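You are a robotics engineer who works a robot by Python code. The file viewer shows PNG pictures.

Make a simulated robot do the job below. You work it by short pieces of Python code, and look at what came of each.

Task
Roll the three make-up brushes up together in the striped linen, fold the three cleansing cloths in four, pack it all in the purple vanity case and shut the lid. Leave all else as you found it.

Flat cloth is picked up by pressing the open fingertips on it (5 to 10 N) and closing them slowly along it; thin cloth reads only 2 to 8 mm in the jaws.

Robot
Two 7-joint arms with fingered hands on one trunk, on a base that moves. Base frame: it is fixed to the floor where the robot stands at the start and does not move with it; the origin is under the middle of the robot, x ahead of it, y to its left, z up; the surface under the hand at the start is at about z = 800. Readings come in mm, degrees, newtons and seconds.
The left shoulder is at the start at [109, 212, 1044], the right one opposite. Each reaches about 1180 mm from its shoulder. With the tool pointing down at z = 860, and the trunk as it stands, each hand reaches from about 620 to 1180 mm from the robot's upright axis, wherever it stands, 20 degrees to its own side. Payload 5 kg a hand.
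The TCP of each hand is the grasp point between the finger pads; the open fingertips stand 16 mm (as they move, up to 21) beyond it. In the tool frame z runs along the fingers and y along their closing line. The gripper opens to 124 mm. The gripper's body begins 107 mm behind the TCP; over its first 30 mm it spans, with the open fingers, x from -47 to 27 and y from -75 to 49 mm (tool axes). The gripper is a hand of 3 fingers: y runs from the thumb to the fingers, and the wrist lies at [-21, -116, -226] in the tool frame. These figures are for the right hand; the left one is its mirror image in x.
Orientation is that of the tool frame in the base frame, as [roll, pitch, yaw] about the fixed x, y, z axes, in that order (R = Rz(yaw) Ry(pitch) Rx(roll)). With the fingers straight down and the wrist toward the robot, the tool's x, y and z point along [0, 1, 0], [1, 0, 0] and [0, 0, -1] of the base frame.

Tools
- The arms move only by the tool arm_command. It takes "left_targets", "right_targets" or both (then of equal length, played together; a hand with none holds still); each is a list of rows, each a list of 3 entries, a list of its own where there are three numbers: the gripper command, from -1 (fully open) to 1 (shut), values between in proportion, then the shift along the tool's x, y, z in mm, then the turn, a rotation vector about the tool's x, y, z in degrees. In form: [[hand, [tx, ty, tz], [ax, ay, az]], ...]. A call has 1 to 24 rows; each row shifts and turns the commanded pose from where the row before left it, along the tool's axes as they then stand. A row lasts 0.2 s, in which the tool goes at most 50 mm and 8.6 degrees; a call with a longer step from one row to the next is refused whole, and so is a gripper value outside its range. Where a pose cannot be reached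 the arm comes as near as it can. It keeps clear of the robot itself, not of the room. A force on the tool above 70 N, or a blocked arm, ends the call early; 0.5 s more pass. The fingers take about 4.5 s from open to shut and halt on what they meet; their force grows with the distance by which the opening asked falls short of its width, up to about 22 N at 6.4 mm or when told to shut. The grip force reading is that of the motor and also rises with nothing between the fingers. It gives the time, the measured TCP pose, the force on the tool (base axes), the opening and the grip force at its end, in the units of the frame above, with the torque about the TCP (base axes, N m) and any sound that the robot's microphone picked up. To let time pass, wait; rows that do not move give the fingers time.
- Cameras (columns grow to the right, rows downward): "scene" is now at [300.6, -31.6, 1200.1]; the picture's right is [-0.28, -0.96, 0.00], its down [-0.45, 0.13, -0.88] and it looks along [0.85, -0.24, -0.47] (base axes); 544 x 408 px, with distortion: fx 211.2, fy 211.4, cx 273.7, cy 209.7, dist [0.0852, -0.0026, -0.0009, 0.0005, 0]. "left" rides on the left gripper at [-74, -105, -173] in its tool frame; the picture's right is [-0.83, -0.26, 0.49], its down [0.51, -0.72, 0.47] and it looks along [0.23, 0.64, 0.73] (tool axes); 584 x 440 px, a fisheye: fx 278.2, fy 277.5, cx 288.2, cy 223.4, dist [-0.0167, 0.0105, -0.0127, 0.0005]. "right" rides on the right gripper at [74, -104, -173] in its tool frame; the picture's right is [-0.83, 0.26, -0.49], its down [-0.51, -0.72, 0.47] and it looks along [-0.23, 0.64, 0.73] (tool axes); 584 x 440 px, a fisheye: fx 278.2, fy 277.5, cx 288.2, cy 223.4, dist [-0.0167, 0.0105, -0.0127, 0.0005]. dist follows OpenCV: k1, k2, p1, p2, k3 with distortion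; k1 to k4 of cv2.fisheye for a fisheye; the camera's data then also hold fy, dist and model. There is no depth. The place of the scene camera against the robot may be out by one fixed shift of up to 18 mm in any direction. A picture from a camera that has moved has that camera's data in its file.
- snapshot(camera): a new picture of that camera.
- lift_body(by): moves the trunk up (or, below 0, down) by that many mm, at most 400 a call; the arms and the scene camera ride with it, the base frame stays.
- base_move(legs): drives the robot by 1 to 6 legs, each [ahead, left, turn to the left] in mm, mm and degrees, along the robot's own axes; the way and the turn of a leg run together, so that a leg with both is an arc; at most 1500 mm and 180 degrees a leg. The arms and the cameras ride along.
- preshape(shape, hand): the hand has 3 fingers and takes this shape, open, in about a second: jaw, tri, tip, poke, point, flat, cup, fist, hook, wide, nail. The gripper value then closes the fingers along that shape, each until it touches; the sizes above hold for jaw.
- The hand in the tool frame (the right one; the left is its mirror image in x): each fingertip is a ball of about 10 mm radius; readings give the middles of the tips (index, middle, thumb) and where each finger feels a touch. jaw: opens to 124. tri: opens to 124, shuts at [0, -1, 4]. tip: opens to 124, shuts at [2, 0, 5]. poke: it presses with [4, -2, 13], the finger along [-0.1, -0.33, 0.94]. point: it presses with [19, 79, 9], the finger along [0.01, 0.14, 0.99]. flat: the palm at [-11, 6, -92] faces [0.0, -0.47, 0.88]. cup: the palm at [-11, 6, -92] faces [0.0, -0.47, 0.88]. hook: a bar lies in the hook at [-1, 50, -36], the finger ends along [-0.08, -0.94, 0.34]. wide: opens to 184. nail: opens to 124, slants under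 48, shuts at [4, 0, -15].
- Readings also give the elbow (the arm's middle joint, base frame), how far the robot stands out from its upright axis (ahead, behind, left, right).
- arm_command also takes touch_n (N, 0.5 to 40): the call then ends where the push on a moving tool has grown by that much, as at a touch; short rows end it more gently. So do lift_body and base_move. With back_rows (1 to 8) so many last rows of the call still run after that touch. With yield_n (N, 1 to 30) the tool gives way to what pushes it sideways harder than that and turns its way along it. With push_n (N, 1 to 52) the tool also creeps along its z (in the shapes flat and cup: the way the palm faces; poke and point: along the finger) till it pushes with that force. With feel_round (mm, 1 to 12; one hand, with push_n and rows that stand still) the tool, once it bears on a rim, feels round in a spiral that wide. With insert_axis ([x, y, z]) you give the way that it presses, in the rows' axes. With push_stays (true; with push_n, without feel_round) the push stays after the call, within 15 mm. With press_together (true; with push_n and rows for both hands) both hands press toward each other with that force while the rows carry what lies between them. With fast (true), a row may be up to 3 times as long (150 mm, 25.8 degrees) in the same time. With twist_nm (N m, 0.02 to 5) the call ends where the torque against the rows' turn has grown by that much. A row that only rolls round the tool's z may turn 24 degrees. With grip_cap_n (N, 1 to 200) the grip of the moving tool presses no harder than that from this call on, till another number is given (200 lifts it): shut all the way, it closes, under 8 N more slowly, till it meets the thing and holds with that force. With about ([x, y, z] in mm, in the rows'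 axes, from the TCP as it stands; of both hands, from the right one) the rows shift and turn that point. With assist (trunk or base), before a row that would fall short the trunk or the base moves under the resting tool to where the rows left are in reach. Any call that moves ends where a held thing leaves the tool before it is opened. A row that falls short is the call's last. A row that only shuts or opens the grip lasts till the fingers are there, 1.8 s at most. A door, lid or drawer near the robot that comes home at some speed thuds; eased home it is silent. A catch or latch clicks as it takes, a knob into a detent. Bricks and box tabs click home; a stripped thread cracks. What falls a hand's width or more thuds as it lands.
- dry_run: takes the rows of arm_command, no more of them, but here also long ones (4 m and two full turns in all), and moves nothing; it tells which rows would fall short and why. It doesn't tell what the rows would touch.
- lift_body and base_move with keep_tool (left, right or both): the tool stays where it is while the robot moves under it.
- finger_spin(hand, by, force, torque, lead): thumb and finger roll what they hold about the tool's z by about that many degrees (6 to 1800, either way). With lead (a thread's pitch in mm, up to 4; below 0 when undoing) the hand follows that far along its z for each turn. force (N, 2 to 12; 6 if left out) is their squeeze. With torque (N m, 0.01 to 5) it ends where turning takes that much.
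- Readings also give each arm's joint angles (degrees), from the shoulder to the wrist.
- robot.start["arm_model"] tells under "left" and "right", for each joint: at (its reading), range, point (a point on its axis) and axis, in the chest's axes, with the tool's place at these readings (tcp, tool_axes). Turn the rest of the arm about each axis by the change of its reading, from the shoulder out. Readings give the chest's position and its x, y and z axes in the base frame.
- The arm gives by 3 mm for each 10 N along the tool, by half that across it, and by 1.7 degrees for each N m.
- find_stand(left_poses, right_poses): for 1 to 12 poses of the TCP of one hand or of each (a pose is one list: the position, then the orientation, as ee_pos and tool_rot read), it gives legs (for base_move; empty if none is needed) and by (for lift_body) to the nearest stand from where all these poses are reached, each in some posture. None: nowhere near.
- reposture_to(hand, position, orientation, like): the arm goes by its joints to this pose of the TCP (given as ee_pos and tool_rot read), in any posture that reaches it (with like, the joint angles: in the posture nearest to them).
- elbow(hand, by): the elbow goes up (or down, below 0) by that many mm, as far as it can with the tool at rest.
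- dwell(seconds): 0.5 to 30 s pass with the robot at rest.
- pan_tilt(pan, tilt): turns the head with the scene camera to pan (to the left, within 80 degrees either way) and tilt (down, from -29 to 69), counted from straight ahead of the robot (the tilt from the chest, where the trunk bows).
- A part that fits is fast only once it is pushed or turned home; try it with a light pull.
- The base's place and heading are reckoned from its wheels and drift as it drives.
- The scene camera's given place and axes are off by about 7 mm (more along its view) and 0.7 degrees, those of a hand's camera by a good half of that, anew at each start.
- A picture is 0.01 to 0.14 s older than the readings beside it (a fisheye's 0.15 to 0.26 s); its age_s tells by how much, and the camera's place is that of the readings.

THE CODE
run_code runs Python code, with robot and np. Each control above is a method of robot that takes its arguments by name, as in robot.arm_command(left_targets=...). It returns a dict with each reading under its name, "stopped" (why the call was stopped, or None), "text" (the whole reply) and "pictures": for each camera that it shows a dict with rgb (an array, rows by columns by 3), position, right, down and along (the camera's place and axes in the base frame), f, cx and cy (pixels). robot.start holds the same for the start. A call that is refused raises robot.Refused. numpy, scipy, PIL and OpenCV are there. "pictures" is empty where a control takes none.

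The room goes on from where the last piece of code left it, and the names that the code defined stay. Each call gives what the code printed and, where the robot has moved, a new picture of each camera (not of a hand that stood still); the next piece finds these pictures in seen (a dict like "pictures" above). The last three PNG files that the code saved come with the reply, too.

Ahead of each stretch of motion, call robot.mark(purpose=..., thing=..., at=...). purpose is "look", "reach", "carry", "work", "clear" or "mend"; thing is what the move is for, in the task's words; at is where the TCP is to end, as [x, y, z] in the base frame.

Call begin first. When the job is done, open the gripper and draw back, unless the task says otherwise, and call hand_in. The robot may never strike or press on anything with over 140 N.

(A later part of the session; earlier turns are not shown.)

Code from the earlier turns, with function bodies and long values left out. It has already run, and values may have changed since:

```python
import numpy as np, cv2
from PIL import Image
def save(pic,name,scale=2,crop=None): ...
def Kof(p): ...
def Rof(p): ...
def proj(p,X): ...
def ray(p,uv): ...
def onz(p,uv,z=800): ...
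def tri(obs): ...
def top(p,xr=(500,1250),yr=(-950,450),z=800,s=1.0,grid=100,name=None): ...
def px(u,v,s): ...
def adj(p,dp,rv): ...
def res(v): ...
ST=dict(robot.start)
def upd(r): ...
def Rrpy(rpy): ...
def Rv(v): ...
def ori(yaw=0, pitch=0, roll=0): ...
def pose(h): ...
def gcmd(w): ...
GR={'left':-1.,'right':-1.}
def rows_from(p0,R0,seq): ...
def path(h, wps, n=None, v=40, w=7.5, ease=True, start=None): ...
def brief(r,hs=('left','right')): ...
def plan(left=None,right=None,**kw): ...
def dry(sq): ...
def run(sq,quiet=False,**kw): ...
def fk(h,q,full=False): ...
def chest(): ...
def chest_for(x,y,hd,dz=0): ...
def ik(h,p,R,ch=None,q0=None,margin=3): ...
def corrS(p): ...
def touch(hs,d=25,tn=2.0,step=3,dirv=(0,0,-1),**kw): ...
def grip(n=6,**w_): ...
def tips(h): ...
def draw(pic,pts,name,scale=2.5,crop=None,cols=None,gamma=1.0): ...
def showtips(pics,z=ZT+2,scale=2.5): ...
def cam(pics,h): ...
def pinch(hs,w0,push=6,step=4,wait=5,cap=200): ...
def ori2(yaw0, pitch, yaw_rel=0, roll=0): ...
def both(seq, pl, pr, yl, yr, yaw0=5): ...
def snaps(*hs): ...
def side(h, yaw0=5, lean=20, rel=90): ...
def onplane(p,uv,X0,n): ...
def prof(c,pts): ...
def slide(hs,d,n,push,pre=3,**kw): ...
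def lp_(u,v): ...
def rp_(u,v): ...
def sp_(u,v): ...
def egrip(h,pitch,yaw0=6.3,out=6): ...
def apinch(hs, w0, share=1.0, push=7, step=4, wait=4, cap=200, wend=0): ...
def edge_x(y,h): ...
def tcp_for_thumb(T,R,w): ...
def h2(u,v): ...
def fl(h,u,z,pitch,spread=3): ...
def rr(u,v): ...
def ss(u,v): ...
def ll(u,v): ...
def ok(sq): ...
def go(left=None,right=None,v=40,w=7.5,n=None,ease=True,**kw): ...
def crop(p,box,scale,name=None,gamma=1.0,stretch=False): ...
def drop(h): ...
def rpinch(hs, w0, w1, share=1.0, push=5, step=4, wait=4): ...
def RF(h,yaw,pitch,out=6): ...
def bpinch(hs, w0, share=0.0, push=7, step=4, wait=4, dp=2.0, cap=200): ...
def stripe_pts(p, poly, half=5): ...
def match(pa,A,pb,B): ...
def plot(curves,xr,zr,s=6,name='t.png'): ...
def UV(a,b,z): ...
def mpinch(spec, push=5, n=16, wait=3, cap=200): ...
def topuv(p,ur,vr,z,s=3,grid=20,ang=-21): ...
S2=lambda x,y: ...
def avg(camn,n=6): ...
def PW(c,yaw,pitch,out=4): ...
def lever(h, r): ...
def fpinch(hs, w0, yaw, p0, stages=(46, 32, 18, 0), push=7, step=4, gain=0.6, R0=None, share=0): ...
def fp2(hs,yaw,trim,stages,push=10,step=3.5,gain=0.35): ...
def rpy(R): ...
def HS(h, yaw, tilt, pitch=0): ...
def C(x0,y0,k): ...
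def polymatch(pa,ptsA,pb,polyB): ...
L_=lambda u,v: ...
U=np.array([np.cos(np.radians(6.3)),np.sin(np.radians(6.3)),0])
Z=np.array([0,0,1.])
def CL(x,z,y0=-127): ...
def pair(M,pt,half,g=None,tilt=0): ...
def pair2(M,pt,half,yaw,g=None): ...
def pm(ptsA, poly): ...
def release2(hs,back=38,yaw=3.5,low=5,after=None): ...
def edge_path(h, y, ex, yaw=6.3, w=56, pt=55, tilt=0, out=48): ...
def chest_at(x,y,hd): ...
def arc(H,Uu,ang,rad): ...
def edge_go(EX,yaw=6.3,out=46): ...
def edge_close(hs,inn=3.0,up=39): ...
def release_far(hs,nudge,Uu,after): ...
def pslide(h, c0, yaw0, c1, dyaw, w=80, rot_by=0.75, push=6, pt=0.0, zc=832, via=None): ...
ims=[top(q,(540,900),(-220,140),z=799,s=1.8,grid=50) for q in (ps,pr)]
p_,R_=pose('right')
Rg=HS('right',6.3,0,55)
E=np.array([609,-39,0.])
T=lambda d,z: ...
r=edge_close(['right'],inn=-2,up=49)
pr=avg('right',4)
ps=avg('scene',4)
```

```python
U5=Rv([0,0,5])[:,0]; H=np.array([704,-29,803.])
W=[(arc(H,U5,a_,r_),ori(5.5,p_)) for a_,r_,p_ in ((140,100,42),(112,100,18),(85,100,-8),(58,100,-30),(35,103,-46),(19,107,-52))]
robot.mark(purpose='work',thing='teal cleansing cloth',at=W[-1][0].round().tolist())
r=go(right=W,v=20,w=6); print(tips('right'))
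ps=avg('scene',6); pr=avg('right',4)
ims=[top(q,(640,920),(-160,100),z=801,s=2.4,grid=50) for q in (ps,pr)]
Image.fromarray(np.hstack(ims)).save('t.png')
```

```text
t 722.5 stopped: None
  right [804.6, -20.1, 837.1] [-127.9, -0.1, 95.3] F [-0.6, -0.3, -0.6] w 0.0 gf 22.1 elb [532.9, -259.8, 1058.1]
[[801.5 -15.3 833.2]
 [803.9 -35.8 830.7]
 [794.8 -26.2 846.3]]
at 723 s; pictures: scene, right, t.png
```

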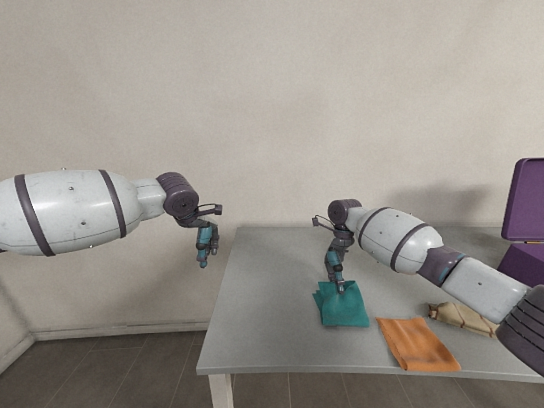

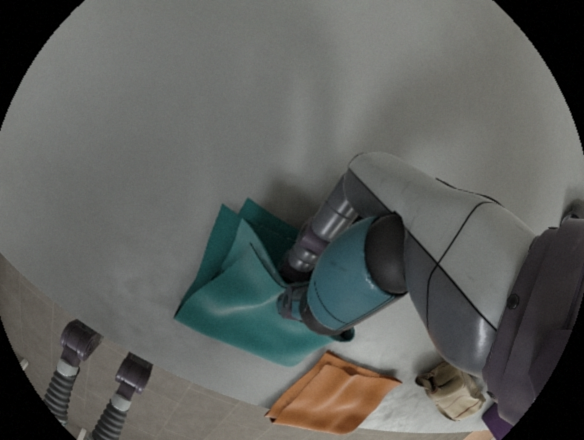

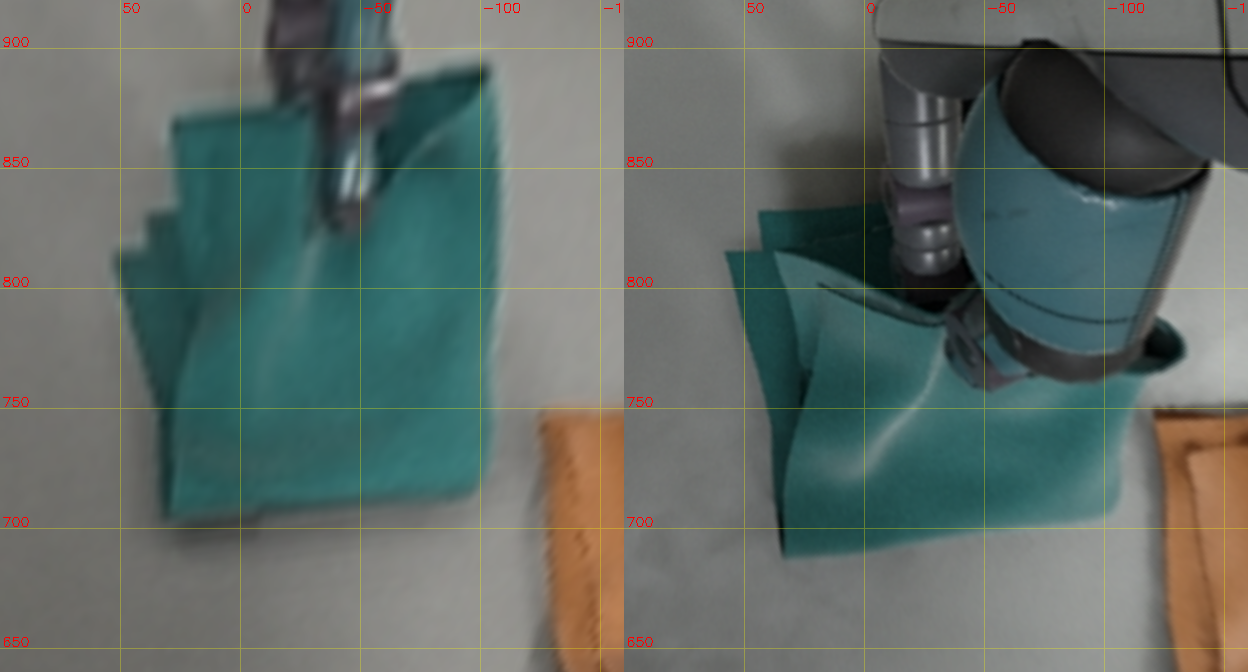

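```python
sq=release_far(['right'],{'right':np.array([-4,8,-8])},U5,{'right':([790,-35,905],ori(8,-8),gcmd(56))})
robot.mark(purpose='clear',thing='teal cleansing cloth',at=[790,-35,905])
r=run({'right':sq['right'][:11]})
ps=avg('scene',6); pr=avg('right',4)
ims=[top(q,(640,920),(-160,100),z=801,s=2.4,grid=50) for q in (ps,pr)]
Image.fromarray(np.hstack(ims)).save('t.png')
```

```text
t 726.0 stopped: None
  right [831.1, -9.8, 838.2] [-134.2, 0.3, 95.5] F [-1.1, 1.3, 3.6] w 36.1 gf 0.1 elb [537.0, -252.9, 1061.0]
at 726 s; pictures: scene, right, t.png
```

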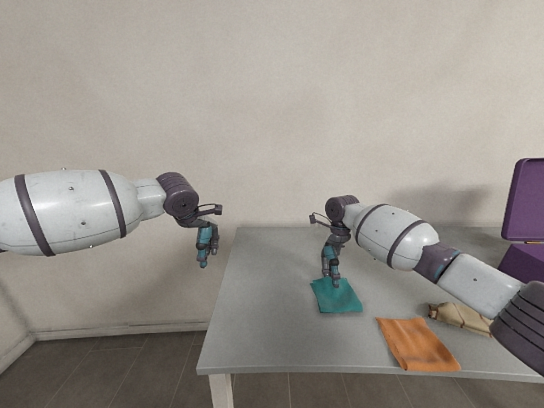

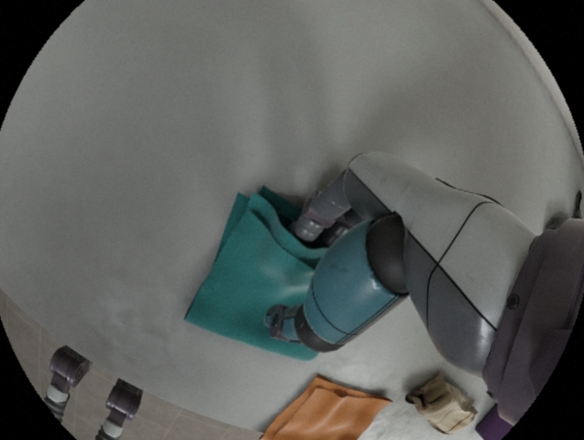

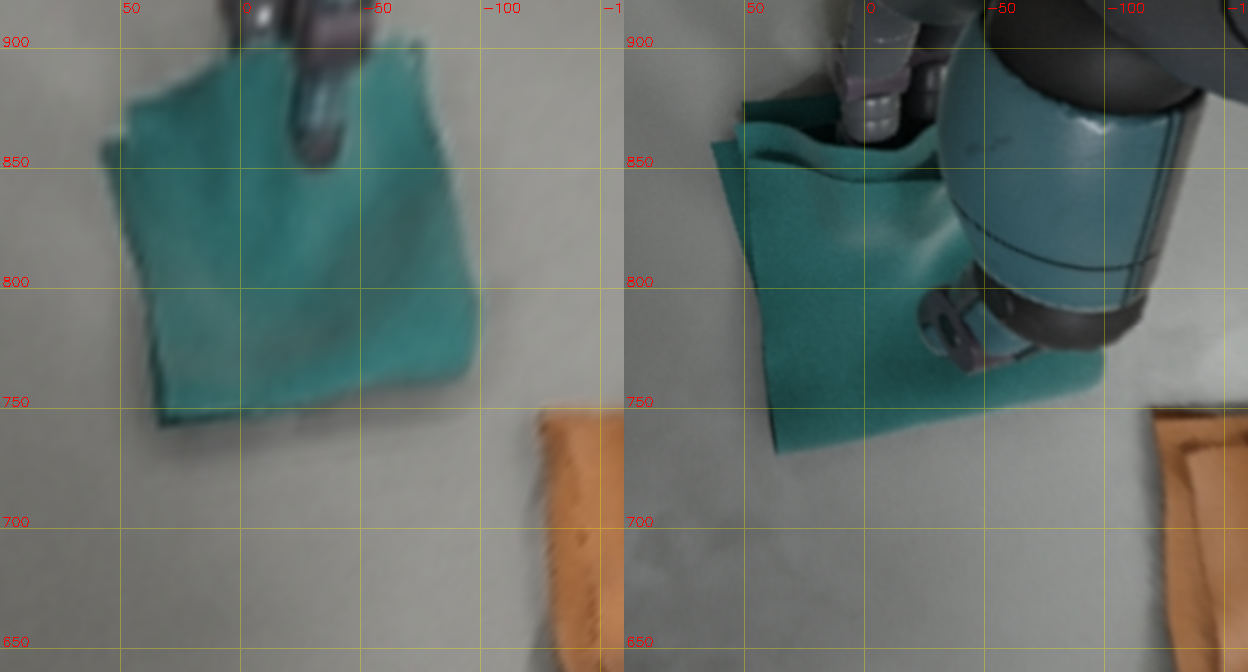

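```python
p_,R_=pose('right')
s=[(p_+Z*dz+U5*dx,R_,gcmd(36)) for dx,dz in ((0,5),(2,9),(12,10),(24,11),(34,13))]
r=run({'right':s})
ps=avg('scene',6); pr=avg('right',4)
ims=[top(q,(680,960),(-160,100),z=801,s=2.4,grid=50) for q in (ps,pr)]
Image.fromarray(np.hstack(ims)).save('t.png')
```

```text
t 727.6 stopped: None
  right [864.6, -6.1, 849.5] [-133.9, 0.2, 95.6] F [-0.6, 0.1, -0.6] w 37.2 gf 0.1 elb [552.2, -217.1, 1078.7]
at 728 s; pictures: scene, right, t.png
```

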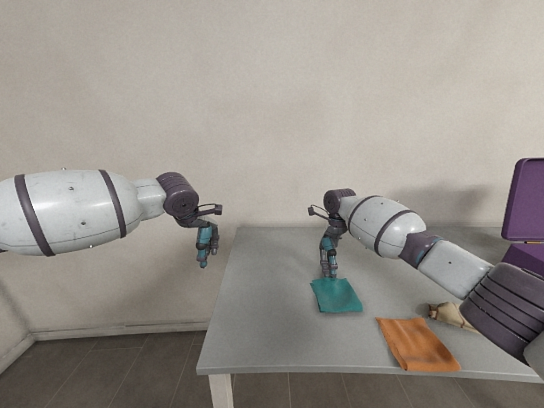

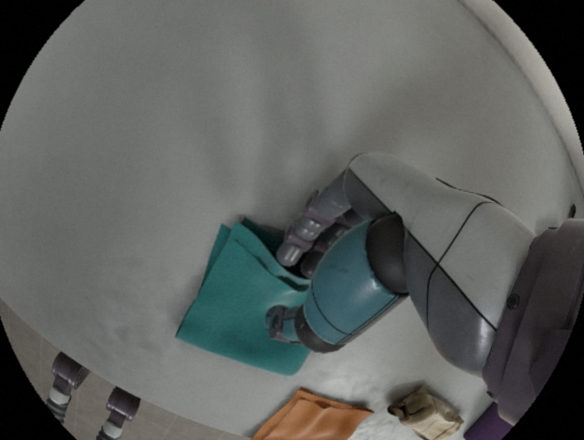

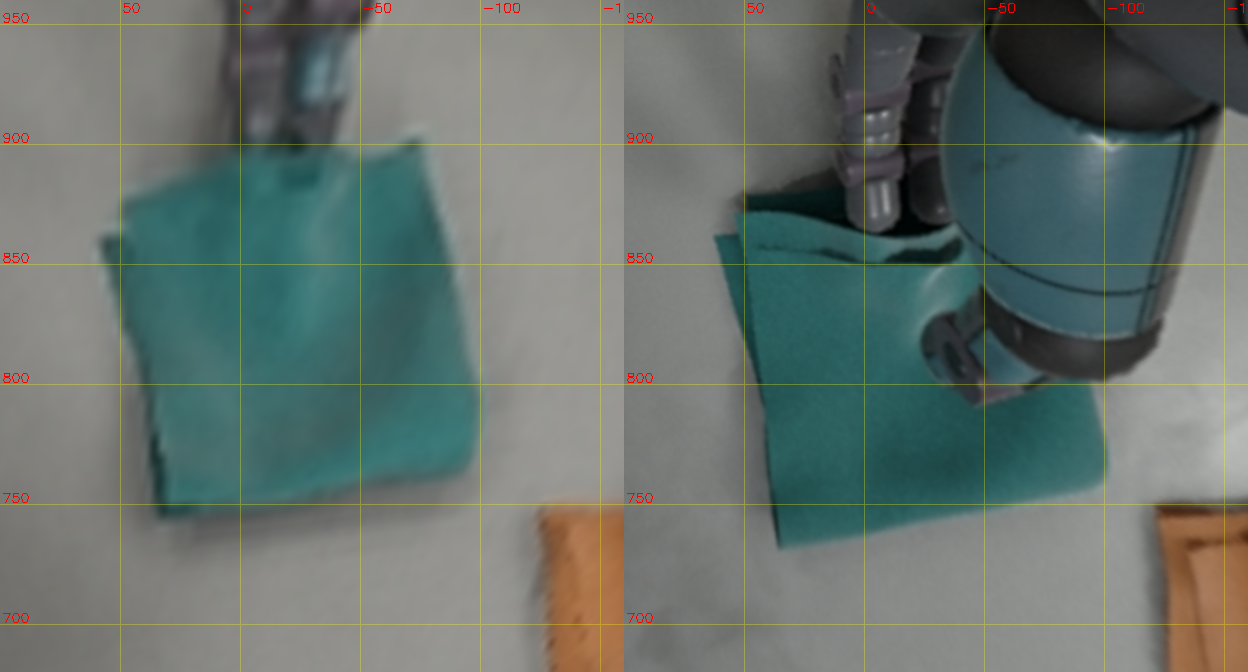

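```python
robot.mark(purpose='work',thing='teal cleansing cloth',at=[832,-32,816])
p_,R_=pose('right')
r=go(right=[(p_+[10,0,22],ori(6,-36),gcmd(46)),([850,-22,885],ori(9,-10)),([833,-32,850],ori(9,0))],v=25,quiet=True)
r=touch('right',d=40,tn=4,step=5,quiet=True)
p_,R_=pose('right')
r=run({'right':[(p_,R_,GR['right'])]*4},push_n=10); print(lever('right',r))
p_,R_=pose('right'); n=12; s=[]
for i in range(1,n+1):
    f=i/n; f=f*f*(3-2*f)*0.5+f*0.5
    s.append((p_+[-160*f,-14*f,0],ori(9-2.7*f,0),gcmd(50)))
robot.mark(purpose='carry',thing='teal cleansing cloth',at=s[-1][0].round().tolist())
r=run({'right':s},push_n=5); print(lever('right',r))
ps=avg('scene',6); pr=avg('right',4)
ims=[top(q,(540,820),(-180,80),z=801,s=2.4,grid=50) for q in (ps,pr)]
Image.fromarray(np.hstack(ims)).save('t.png')
```

```text
t 733.1 stopped: None
  right [833.6, -31.7, 814.7] [179.9, 0.0, 99.1] F [-0.2, -1.3, 10.7] w 44.7 gf 0.1 elb [432.1, -403.9, 1021.0]
(-5.7, -5.1, 7.8)
t 736.0 stopped: None
  right [673.9, -45.8, 814.9] [-179.9, 0.0, 96.2] F [2.1, 0.2, 6.2] w 37.4 gf 0.8 elb [355.9, -471.0, 1020.1]
(1.3, -0.6, 6.2)
at 736 s; pictures: scene, right, t.png
```

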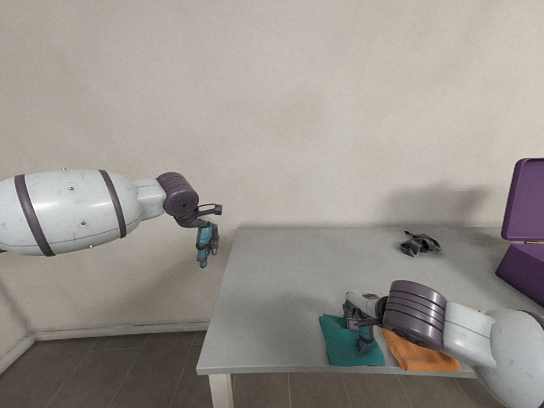

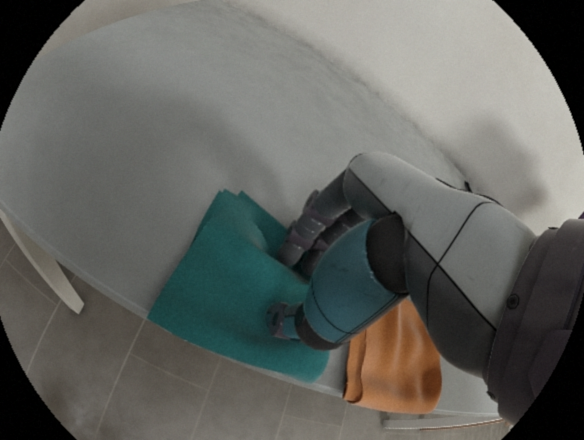

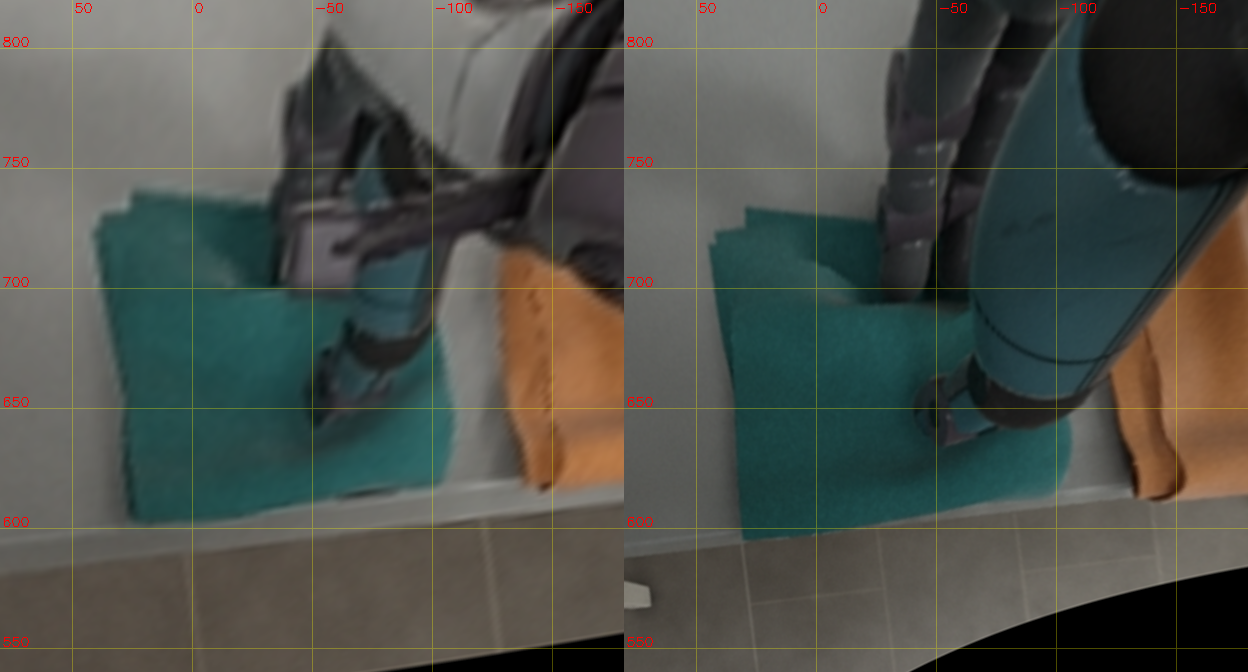

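```python
import time
S=avg('scene',4); Rr=avg('right',3); Ll=avg('left',3)
save(S,'s.png',2); save(Rr,'r.png',2); top(S,xr=(550,1400),yr=(-1050,420),s=0.9,name='t.png')
print(sorted(ST.keys()))
```

```text
['arm_model', 'chest axes', 'chest position', 'head pan, tilt', 'heard', 'left hand out of reach, approached as far as the arm can', "left joints allow a turn about the tool's z of", 'left_ee_pos', 'left_elbow', 'left_fingertips', 'left_ft_torque', 'left_grip_force', 'left_gripper_width', 'left_joint angles', 'left_mean force', 'left_shape', 'left_still pressing with', 'left_tool_rot', 'left_touch', 'left_wrist_force', 'pictures', 'right hand out of reach, approached as far as the arm can', "right joints allow a turn about the tool's z of", 'right_ee_pos', 'right_elbow', 'right_fingertips', 'right_ft_torque', 'right_grip_force', 'right_gripper_width', 'right_joint angles', 'right_mean force', 'right_shape', 'right_tool_rot', 'right_touch', 'right_wrist_force', 'robot x, y, heading', 'stands out', 'stopped', 'stopped in row 1 (right hand)', 'stopped in row 10 (right hand)', 'stopped in row 12 (right hand)', 'stopped in row 13 (left hand)', 'stopped in row 2 (right hand)', 'stopped in row 3 (left hand)', 'stopped in row 3 (right hand)', 'stopped in row 4 (left hand)', 'stopped in row 4 (right hand)', 'stopped in row 5 (left hand)', 'stopped in row 5 (right hand)', 'stopped in row 6 (left hand)', 'stopped in row 6 (right hand)', 'stopped in row 7 (right hand)', 'stopped in row 8 (right hand)', 'stopped in row 9 (right hand)', 't', 'taken', 'text', 'trunk travel left (down, up)']
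at 736 s; pictures: s.png, r.png, t.png
```

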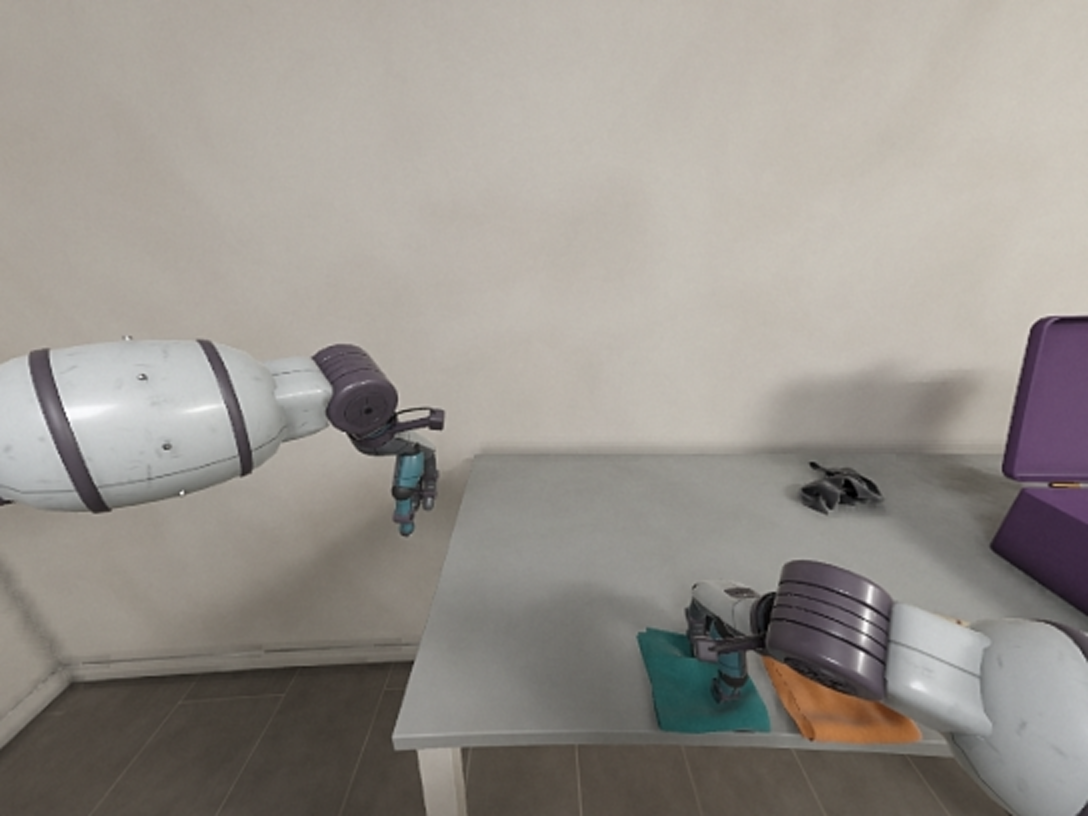

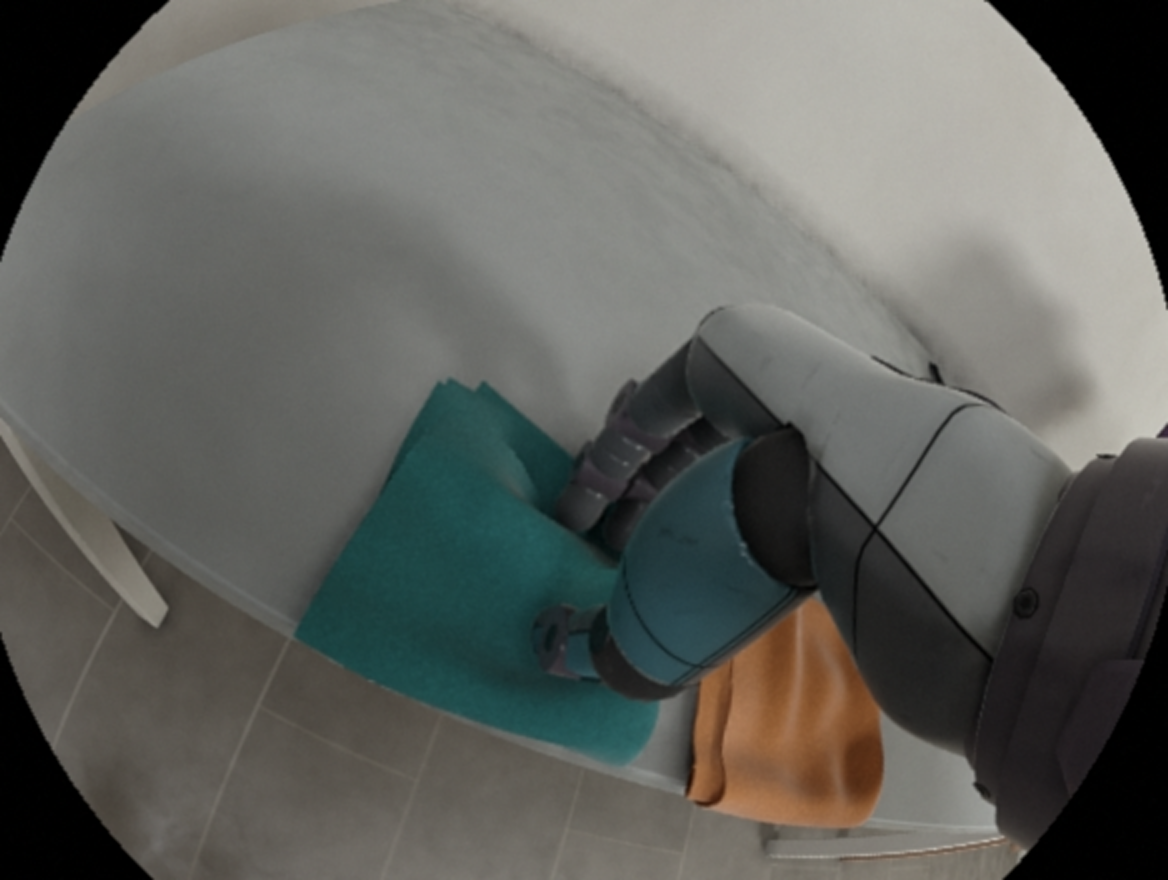

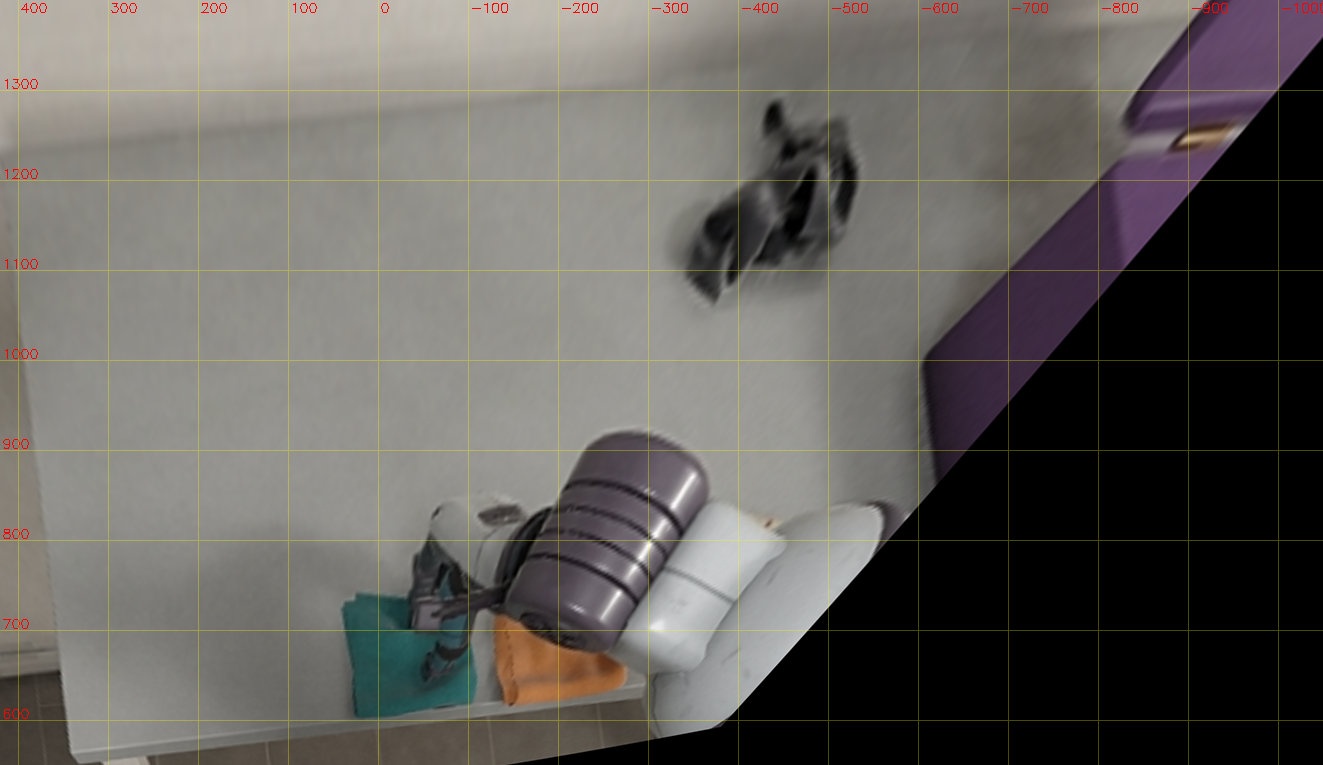

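```python
p_,R_=pose('right')
robot.mark(purpose='work',thing='teal cleansing cloth',at=(p_-U*19).round().tolist())
s=[(p_-U*d,R_,gcmd(w)) for d,w in ((1,54),(3,58),(6,61),(9,63),(12,64),(15,64),(17.5,64),(19,64),(19,64))]
r=run({'right':s},push_n=6); print(lever('right',r)); print(tips('right').round())
Rr=avg('right',2); save(Rr,'r.png',2)
```

```text
t 738.9 stopped: None
  right [655.2, -47.3, 814.8] [-180.0, 0.1, 96.3] F [2.0, 0.6, 6.9] w 45.6 gf 1.5 elb [346.9, -478.1, 1021.1]
(12.3, -7.0, 6.9)
[[687. -36. 809.]
 [690. -58. 810.]
 [626. -50. 812.]]
at 739 s; pictures: scene, right, r.png
```

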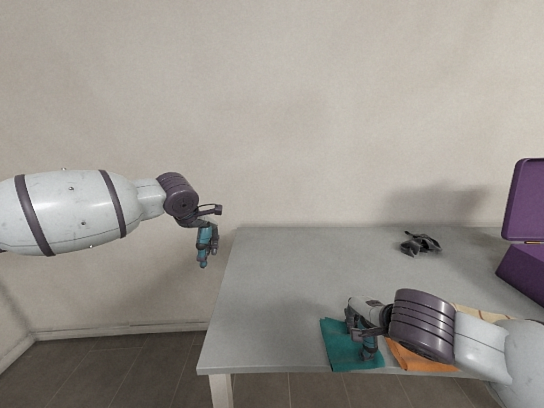

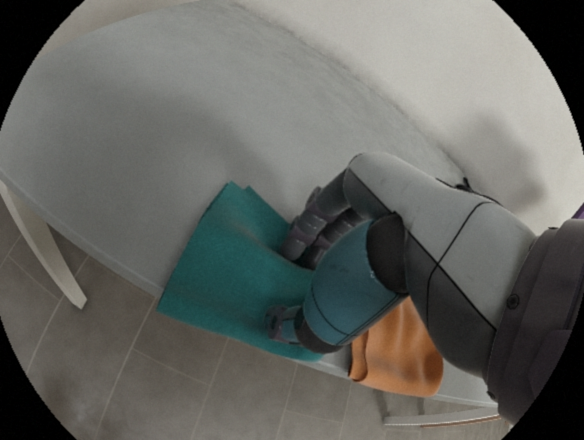

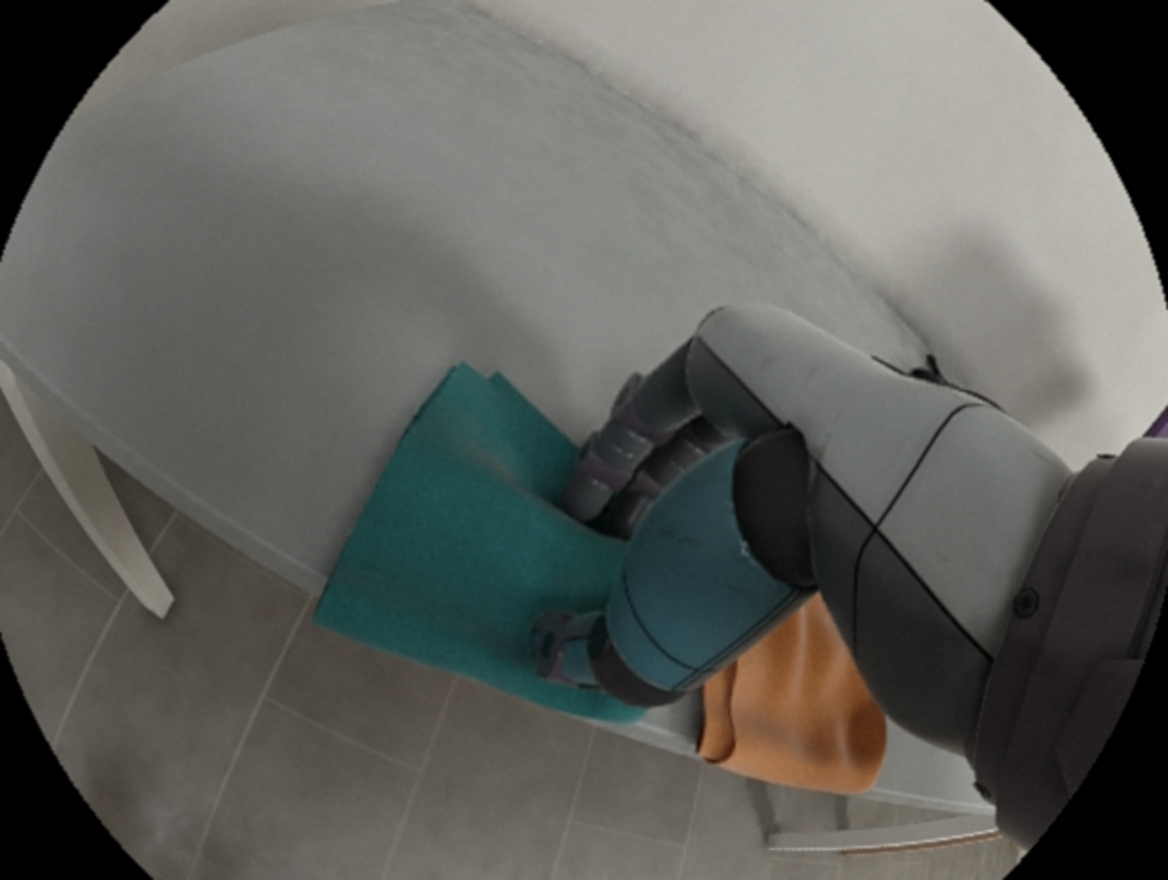

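```python
p_,R_=pose('right')
tg=np.array([1020,-385,890.])
robot.mark(purpose='reach',thing='grey cleansing cloth',at=tg.tolist())
r=go(right=[(p_+[0,0,22],R_,gcmd(56)),(p_+[30,-30,75],ori(4,0)),((900,-270,915),ori(-4,3)),(tg,ori(-10,5))])
if r['stopped']: print('stopped')
Rr=avg('right',4); S=avg('scene',4); save(Rr,'r.png',2); save(S,'s.png',2)
print(proj(Rr,[[1060,-377,800],[1200,-450,830]]))
```

```text
t 742.4 stopped: None
  right [1018.3, -386.5, 884.8] [175.2, -0.3, 80.0] F [-0.1, 0.0, -0.2] w 55.8 gf 0.1 elb [441.0, -421.1, 1072.8]
[[246.4 276.2]
 [319.  196.5]]
at 742 s; pictures: scene, right, r.png, s.png
```

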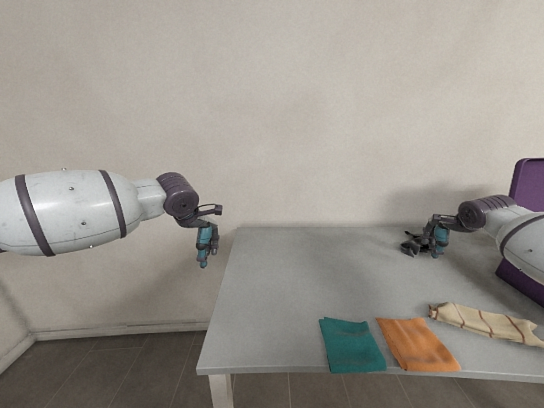

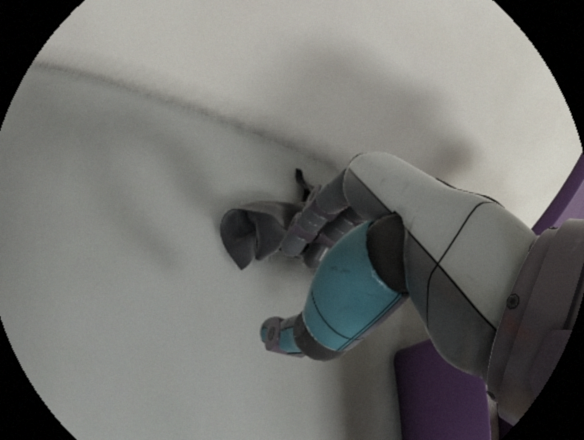

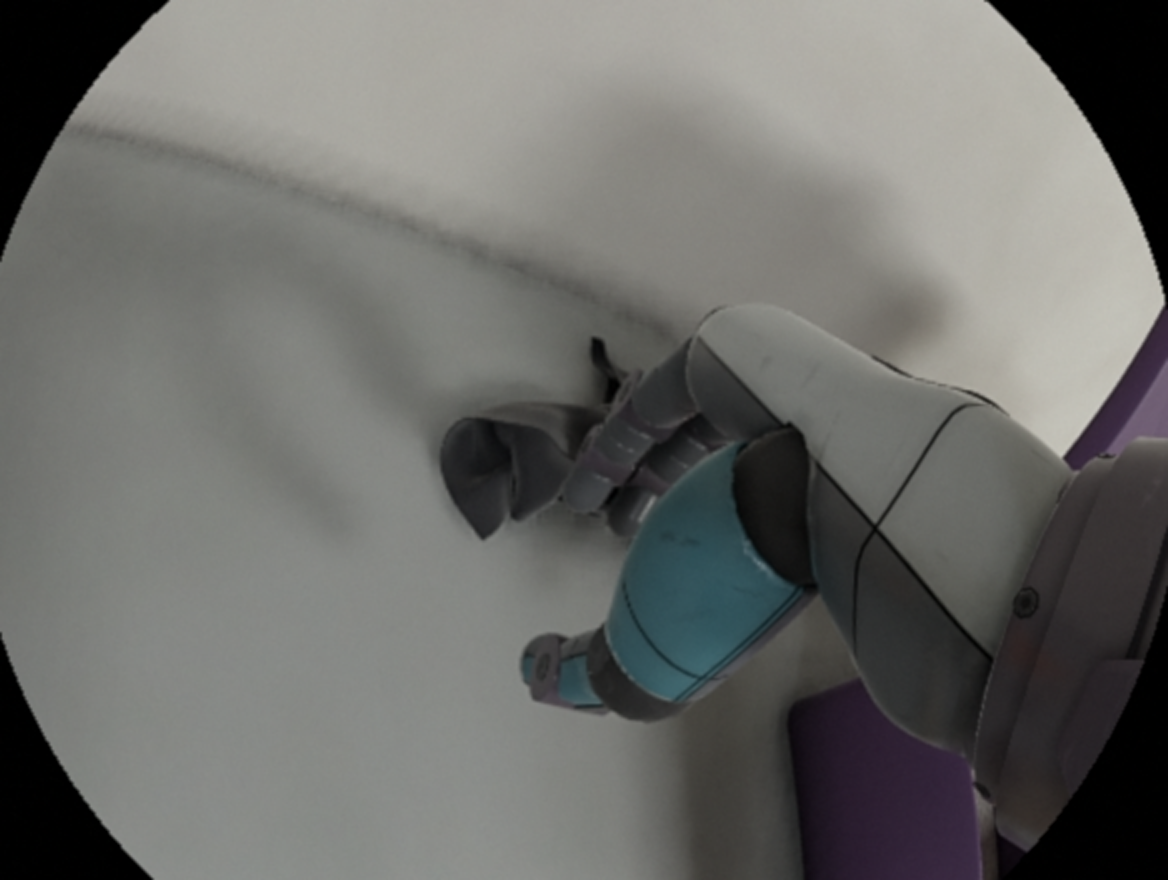

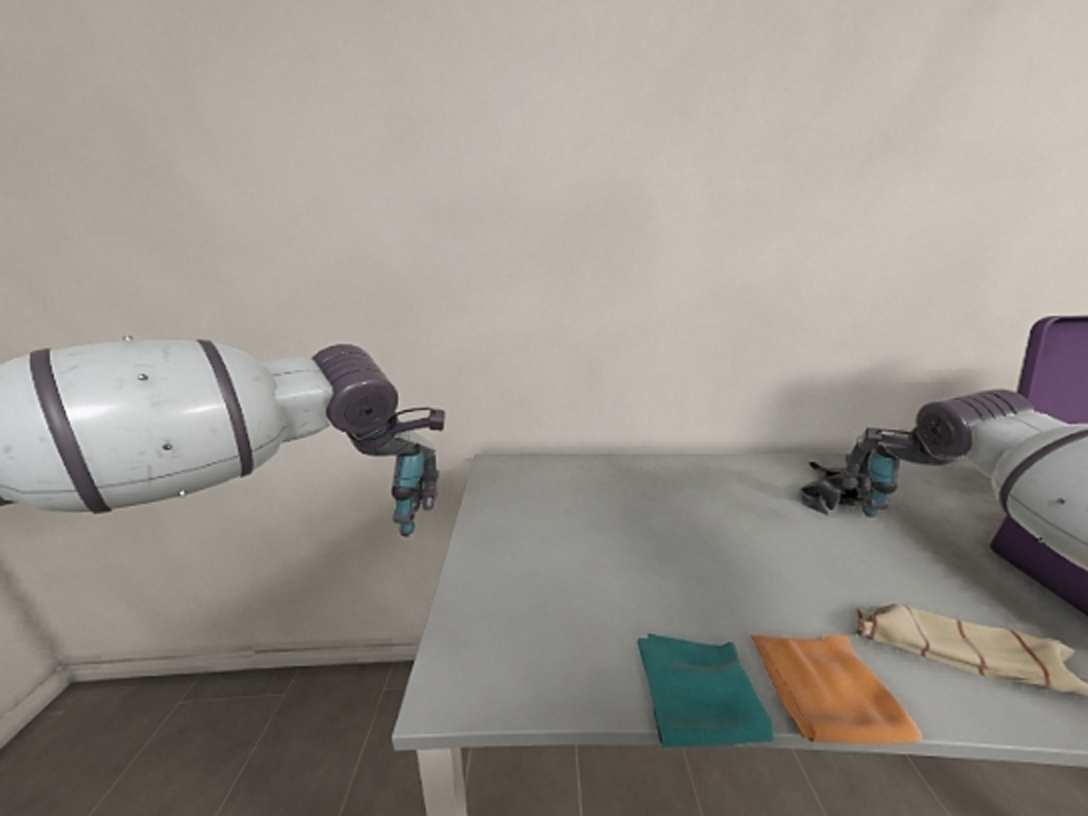

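```python
Rr=avg('right',10); S=avg('scene',10)
crop(Rr,(205,155,345,285),8,'r.png',gamma=0.6,stretch=True)
crop(S,(390,220,450,265),16,'s.png',gamma=0.6,stretch=True)
```

```text
at 742 s; pictures: r.png, s.png
```

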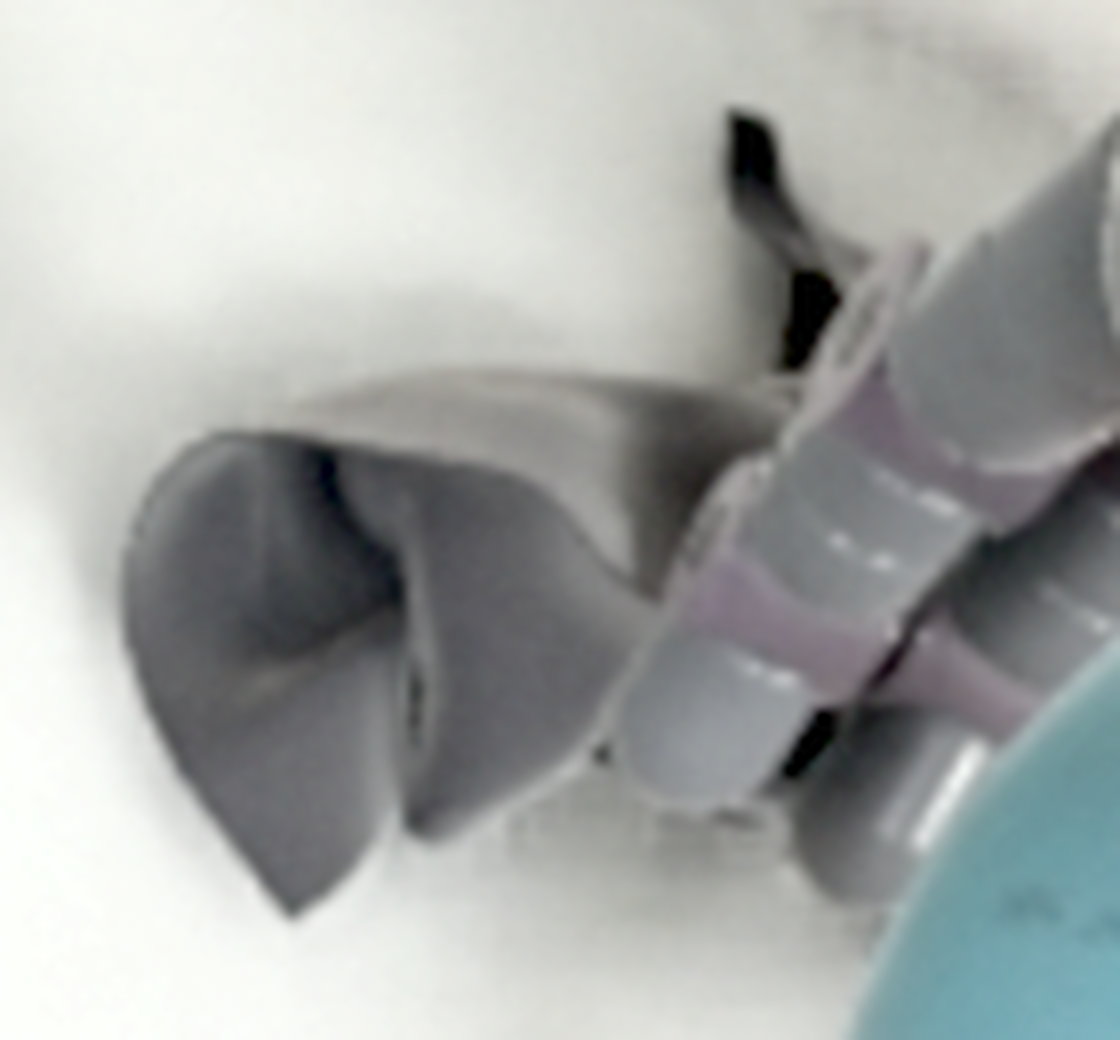

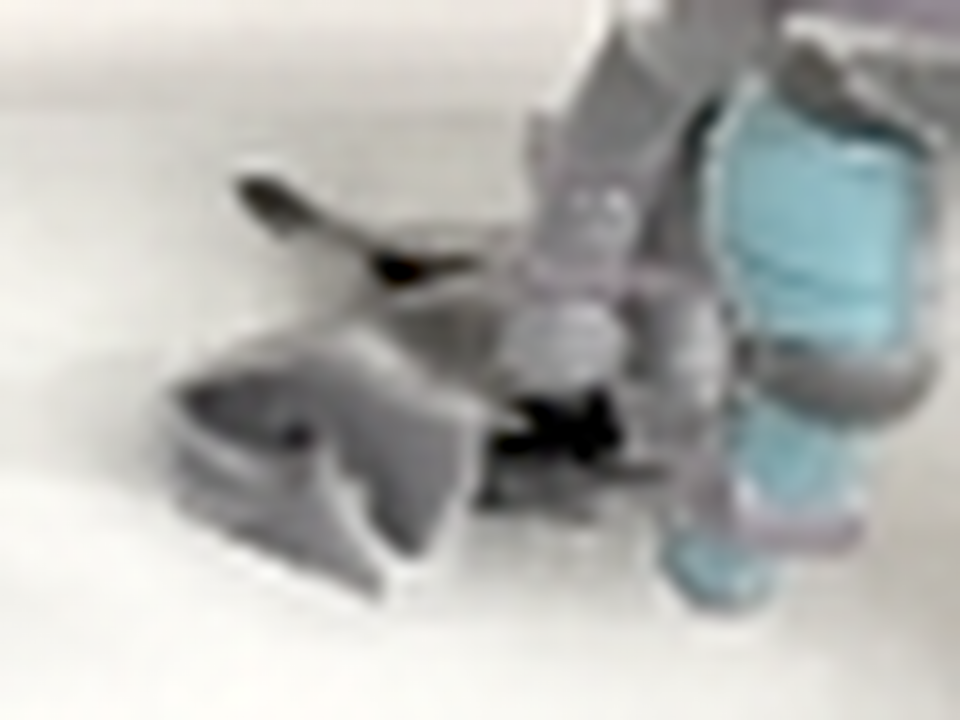

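```python
cr=C(205,155,8); cs=C(390,220,16)
for nm,a,b in [('cornerA',(295,918),(385,603)),('B',(428,842),(415,562)),('back tip',(735,108),(235,182)),('right bend',(655,612),(482,420)),('top',(500,468),(350,335))]:
    X,e=tri([(Rr,cr(*a)),(S,cs(*b))]); print(nm,X.round(),e, onz(Rr,cr(*a),798).round())
print(polymatch(Rr,[cr(*a) for a in [(230,830),(180,760),(130,640),(125,560),(160,480),(230,435),(330,443),(420,458),(520,475),(590,550)]],S,[cs(*b) for b in [(385,603),(280,555),(180,505),(170,440),(172,395),(230,365),(300,345),(350,335),(420,380),(482,420)]]))
```

```text
cornerA [1067. -373.  797.] [1.9, 1.9] [[1067. -371.  798.]]
B [1088. -390.  795.] [1.3, 1.3] [[1087. -388.  798.]]
back tip [1272. -424.  805.] [0.8, 0.8] [[1283. -427.  798.]]
right bend [1121. -412.  821.] [4.4, 4.4] [[1145. -420.  798.]]
top [1106. -369.  853.] [1.5, 1.5] [[1160. -390.  798.]]
[(array([1014., -333.,  897.]), 0.1), (array([1016., -327.,  901.]), 0.0), (array([1028., -321.,  898.]), 0.0), (array([1051., -321.,  878.]), 0.0), (array([1100., -330.,  834.]), 0.0), (array([1121., -341.,  822.]), 1.3), (array([1157., -362.,  791.]), 0.0), (array([1207., -394.,  744.]), 0.0), (array([1114., -374.,  846.]), 0.0), (array([1275., -467.,  666.]), 0.0)]
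at 742 s; pictures: none, as the robot has not moved
```

```python
A_=onz(Rr,cr(295,918),798)[0]; B_=onz(Rr,cr(428,842),798)[0]
dA=proj(S,A_)[0]-np.array(cs(385,603)); dB=proj(S,B_)[0]-np.array(cs(415,562)); print(dA,dB)
d=(dA+dB)/2; cs2=lambda u,v:tuple(np.array(cs(u,v))+d)
topS=[cs2(*b) for b in [(168,400),(195,380),(230,368),(300,352),(350,348),(420,385),(482,420)]]
print(polymatch(Rr,[cr(*a) for a in [(125,560),(160,480),(230,435),(330,443),(420,458),(520,475),(590,550),(655,612)]],S,topS))
lowS=[cs2(*b) for b in [(385,603),(280,555),(180,505),(170,440)]]
print(polymatch(Rr,[cr(*a) for a in [(230,830),(180,760),(140,670),(125,600)]],S,lowS))
for z in (800,815,830,845):
    print(z,[onz(Rr,cr(*a),z)[0].round()[:2].tolist() for a in [(125,580),(160,480),(230,435),(330,443),(420,458),(520,475),(480,372),(640,378),(780,390)]])
print(Rr['position'],S['position'])
```

```text
[-1.  -0.6] [-0.6 -0.6]
[(array([1046., -321.,  884.]), 0.0), (array([1078., -326.,  859.]), 0.0), (array([1109., -337.,  836.]), 0.0), (array([1110., -349.,  842.]), 0.0), (array([1109., -360.,  847.]), 0.0), (array([1116., -375.,  844.]), 0.1), (array([1117., -390.,  836.]), 0.1), (array([1119., -406.,  826.]), 0.0)]
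[(array([1075., -358.,  801.]), 0.0), (array([1081., -349.,  803.]), 0.1), (array([1093., -340.,  802.]), 0.0), (array([1101., -335.,  806.]), 0.0)]
800 [[1108.0, -335.0], [1128.0, -336.0], [1142.0, -344.0], [1149.0, -360.0], [1153.0, -375.0], [1159.0, -392.0], [1177.0, -382.0], [1192.0, -412.0], [1206.0, -441.0]]
815 [[1097.0, -333.0], [1115.0, -333.0], [1128.0, -341.0], [1135.0, -356.0], [1139.0, -370.0], [1144.0, -387.0], [1161.0, -377.0], [1176.0, -405.0], [1188.0, -432.0]]
830 [[1085.0, -330.0], [1103.0, -331.0], [1115.0, -338.0], [1121.0, -352.0], [1125.0, -365.0], [1130.0, -381.0], [1146.0, -372.0], [1159.0, -398.0], [1171.0, -423.0]]
845 [[1074.0, -328.0], [1090.0, -328.0], [1101.0, -335.0], [1107.0, -348.0], [1111.0, -360.0], [1115.0, -375.0], [1130.0, -366.0], [1143.0, -391.0], [1154.0, -414.0]]
[ 916.9 -293.1 1050.2] [ 268.1  124.1 1361.1]
at 742 s; pictures: none, as the robot has not moved
```

```python
Rg=ori(-15,48); w=40
T1=np.array([1085,-352,825.]); T2=np.array([1129,-363,821.])
P1=tcp_for_thumb(T1,Rg,w); P2=tcp_for_thumb(T2,Rg,w)
print(P1.round(),P2.round()); q,e,ea,pts=ik('right',P2,Rg); print(q.round(),e,ea,pts.round())
robot.mark(purpose='reach',thing='grey cleansing cloth',at=P2.round().tolist())
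p_,R_=pose('right')
r=go(right=[((p_+P1)/2+[-6,0,-2],ori(-13,32),gcmd(w)),(P1,Rg)],v=28)
print(tips('right').round())
Rr=avg('right',6); S=avg('scene',6)
crop(Rr,(150,130,390,370),4,'r.png',gamma=0.6,stretch=True)
crop(S,(380,200,480,280),10,'s.png',gamma=0.6,stretch=True)
```

```text
[1102. -357.  849.] [1146. -368.  845.]
[77. 17. 11. 43. -6. -8. 10.] 0.0027554233485400366 0.004654831089902621 [[  94.  -25. 1207.]
 [ 103. -109. 1207.]
 [ 207. -140. 1114.]
 [ 474. -218.  924.]
 [ 612. -254.  895.]
 [ 904. -325.  910.]
 [ 957. -339.  905.]]
t 744.6 stopped: None
  right [1102.7, -356.5, 848.3] [132.0, 0.0, 74.9] F [1.2, 0.2, -0.3] w 40.4 gf 0.0 elb [420.0, -348.1, 936.9]
[[1128. -356.  868.]
 [1121. -377.  867.]
 [1085. -352.  823.]]
at 745 s; pictures: scene, right, r.png, s.png
```

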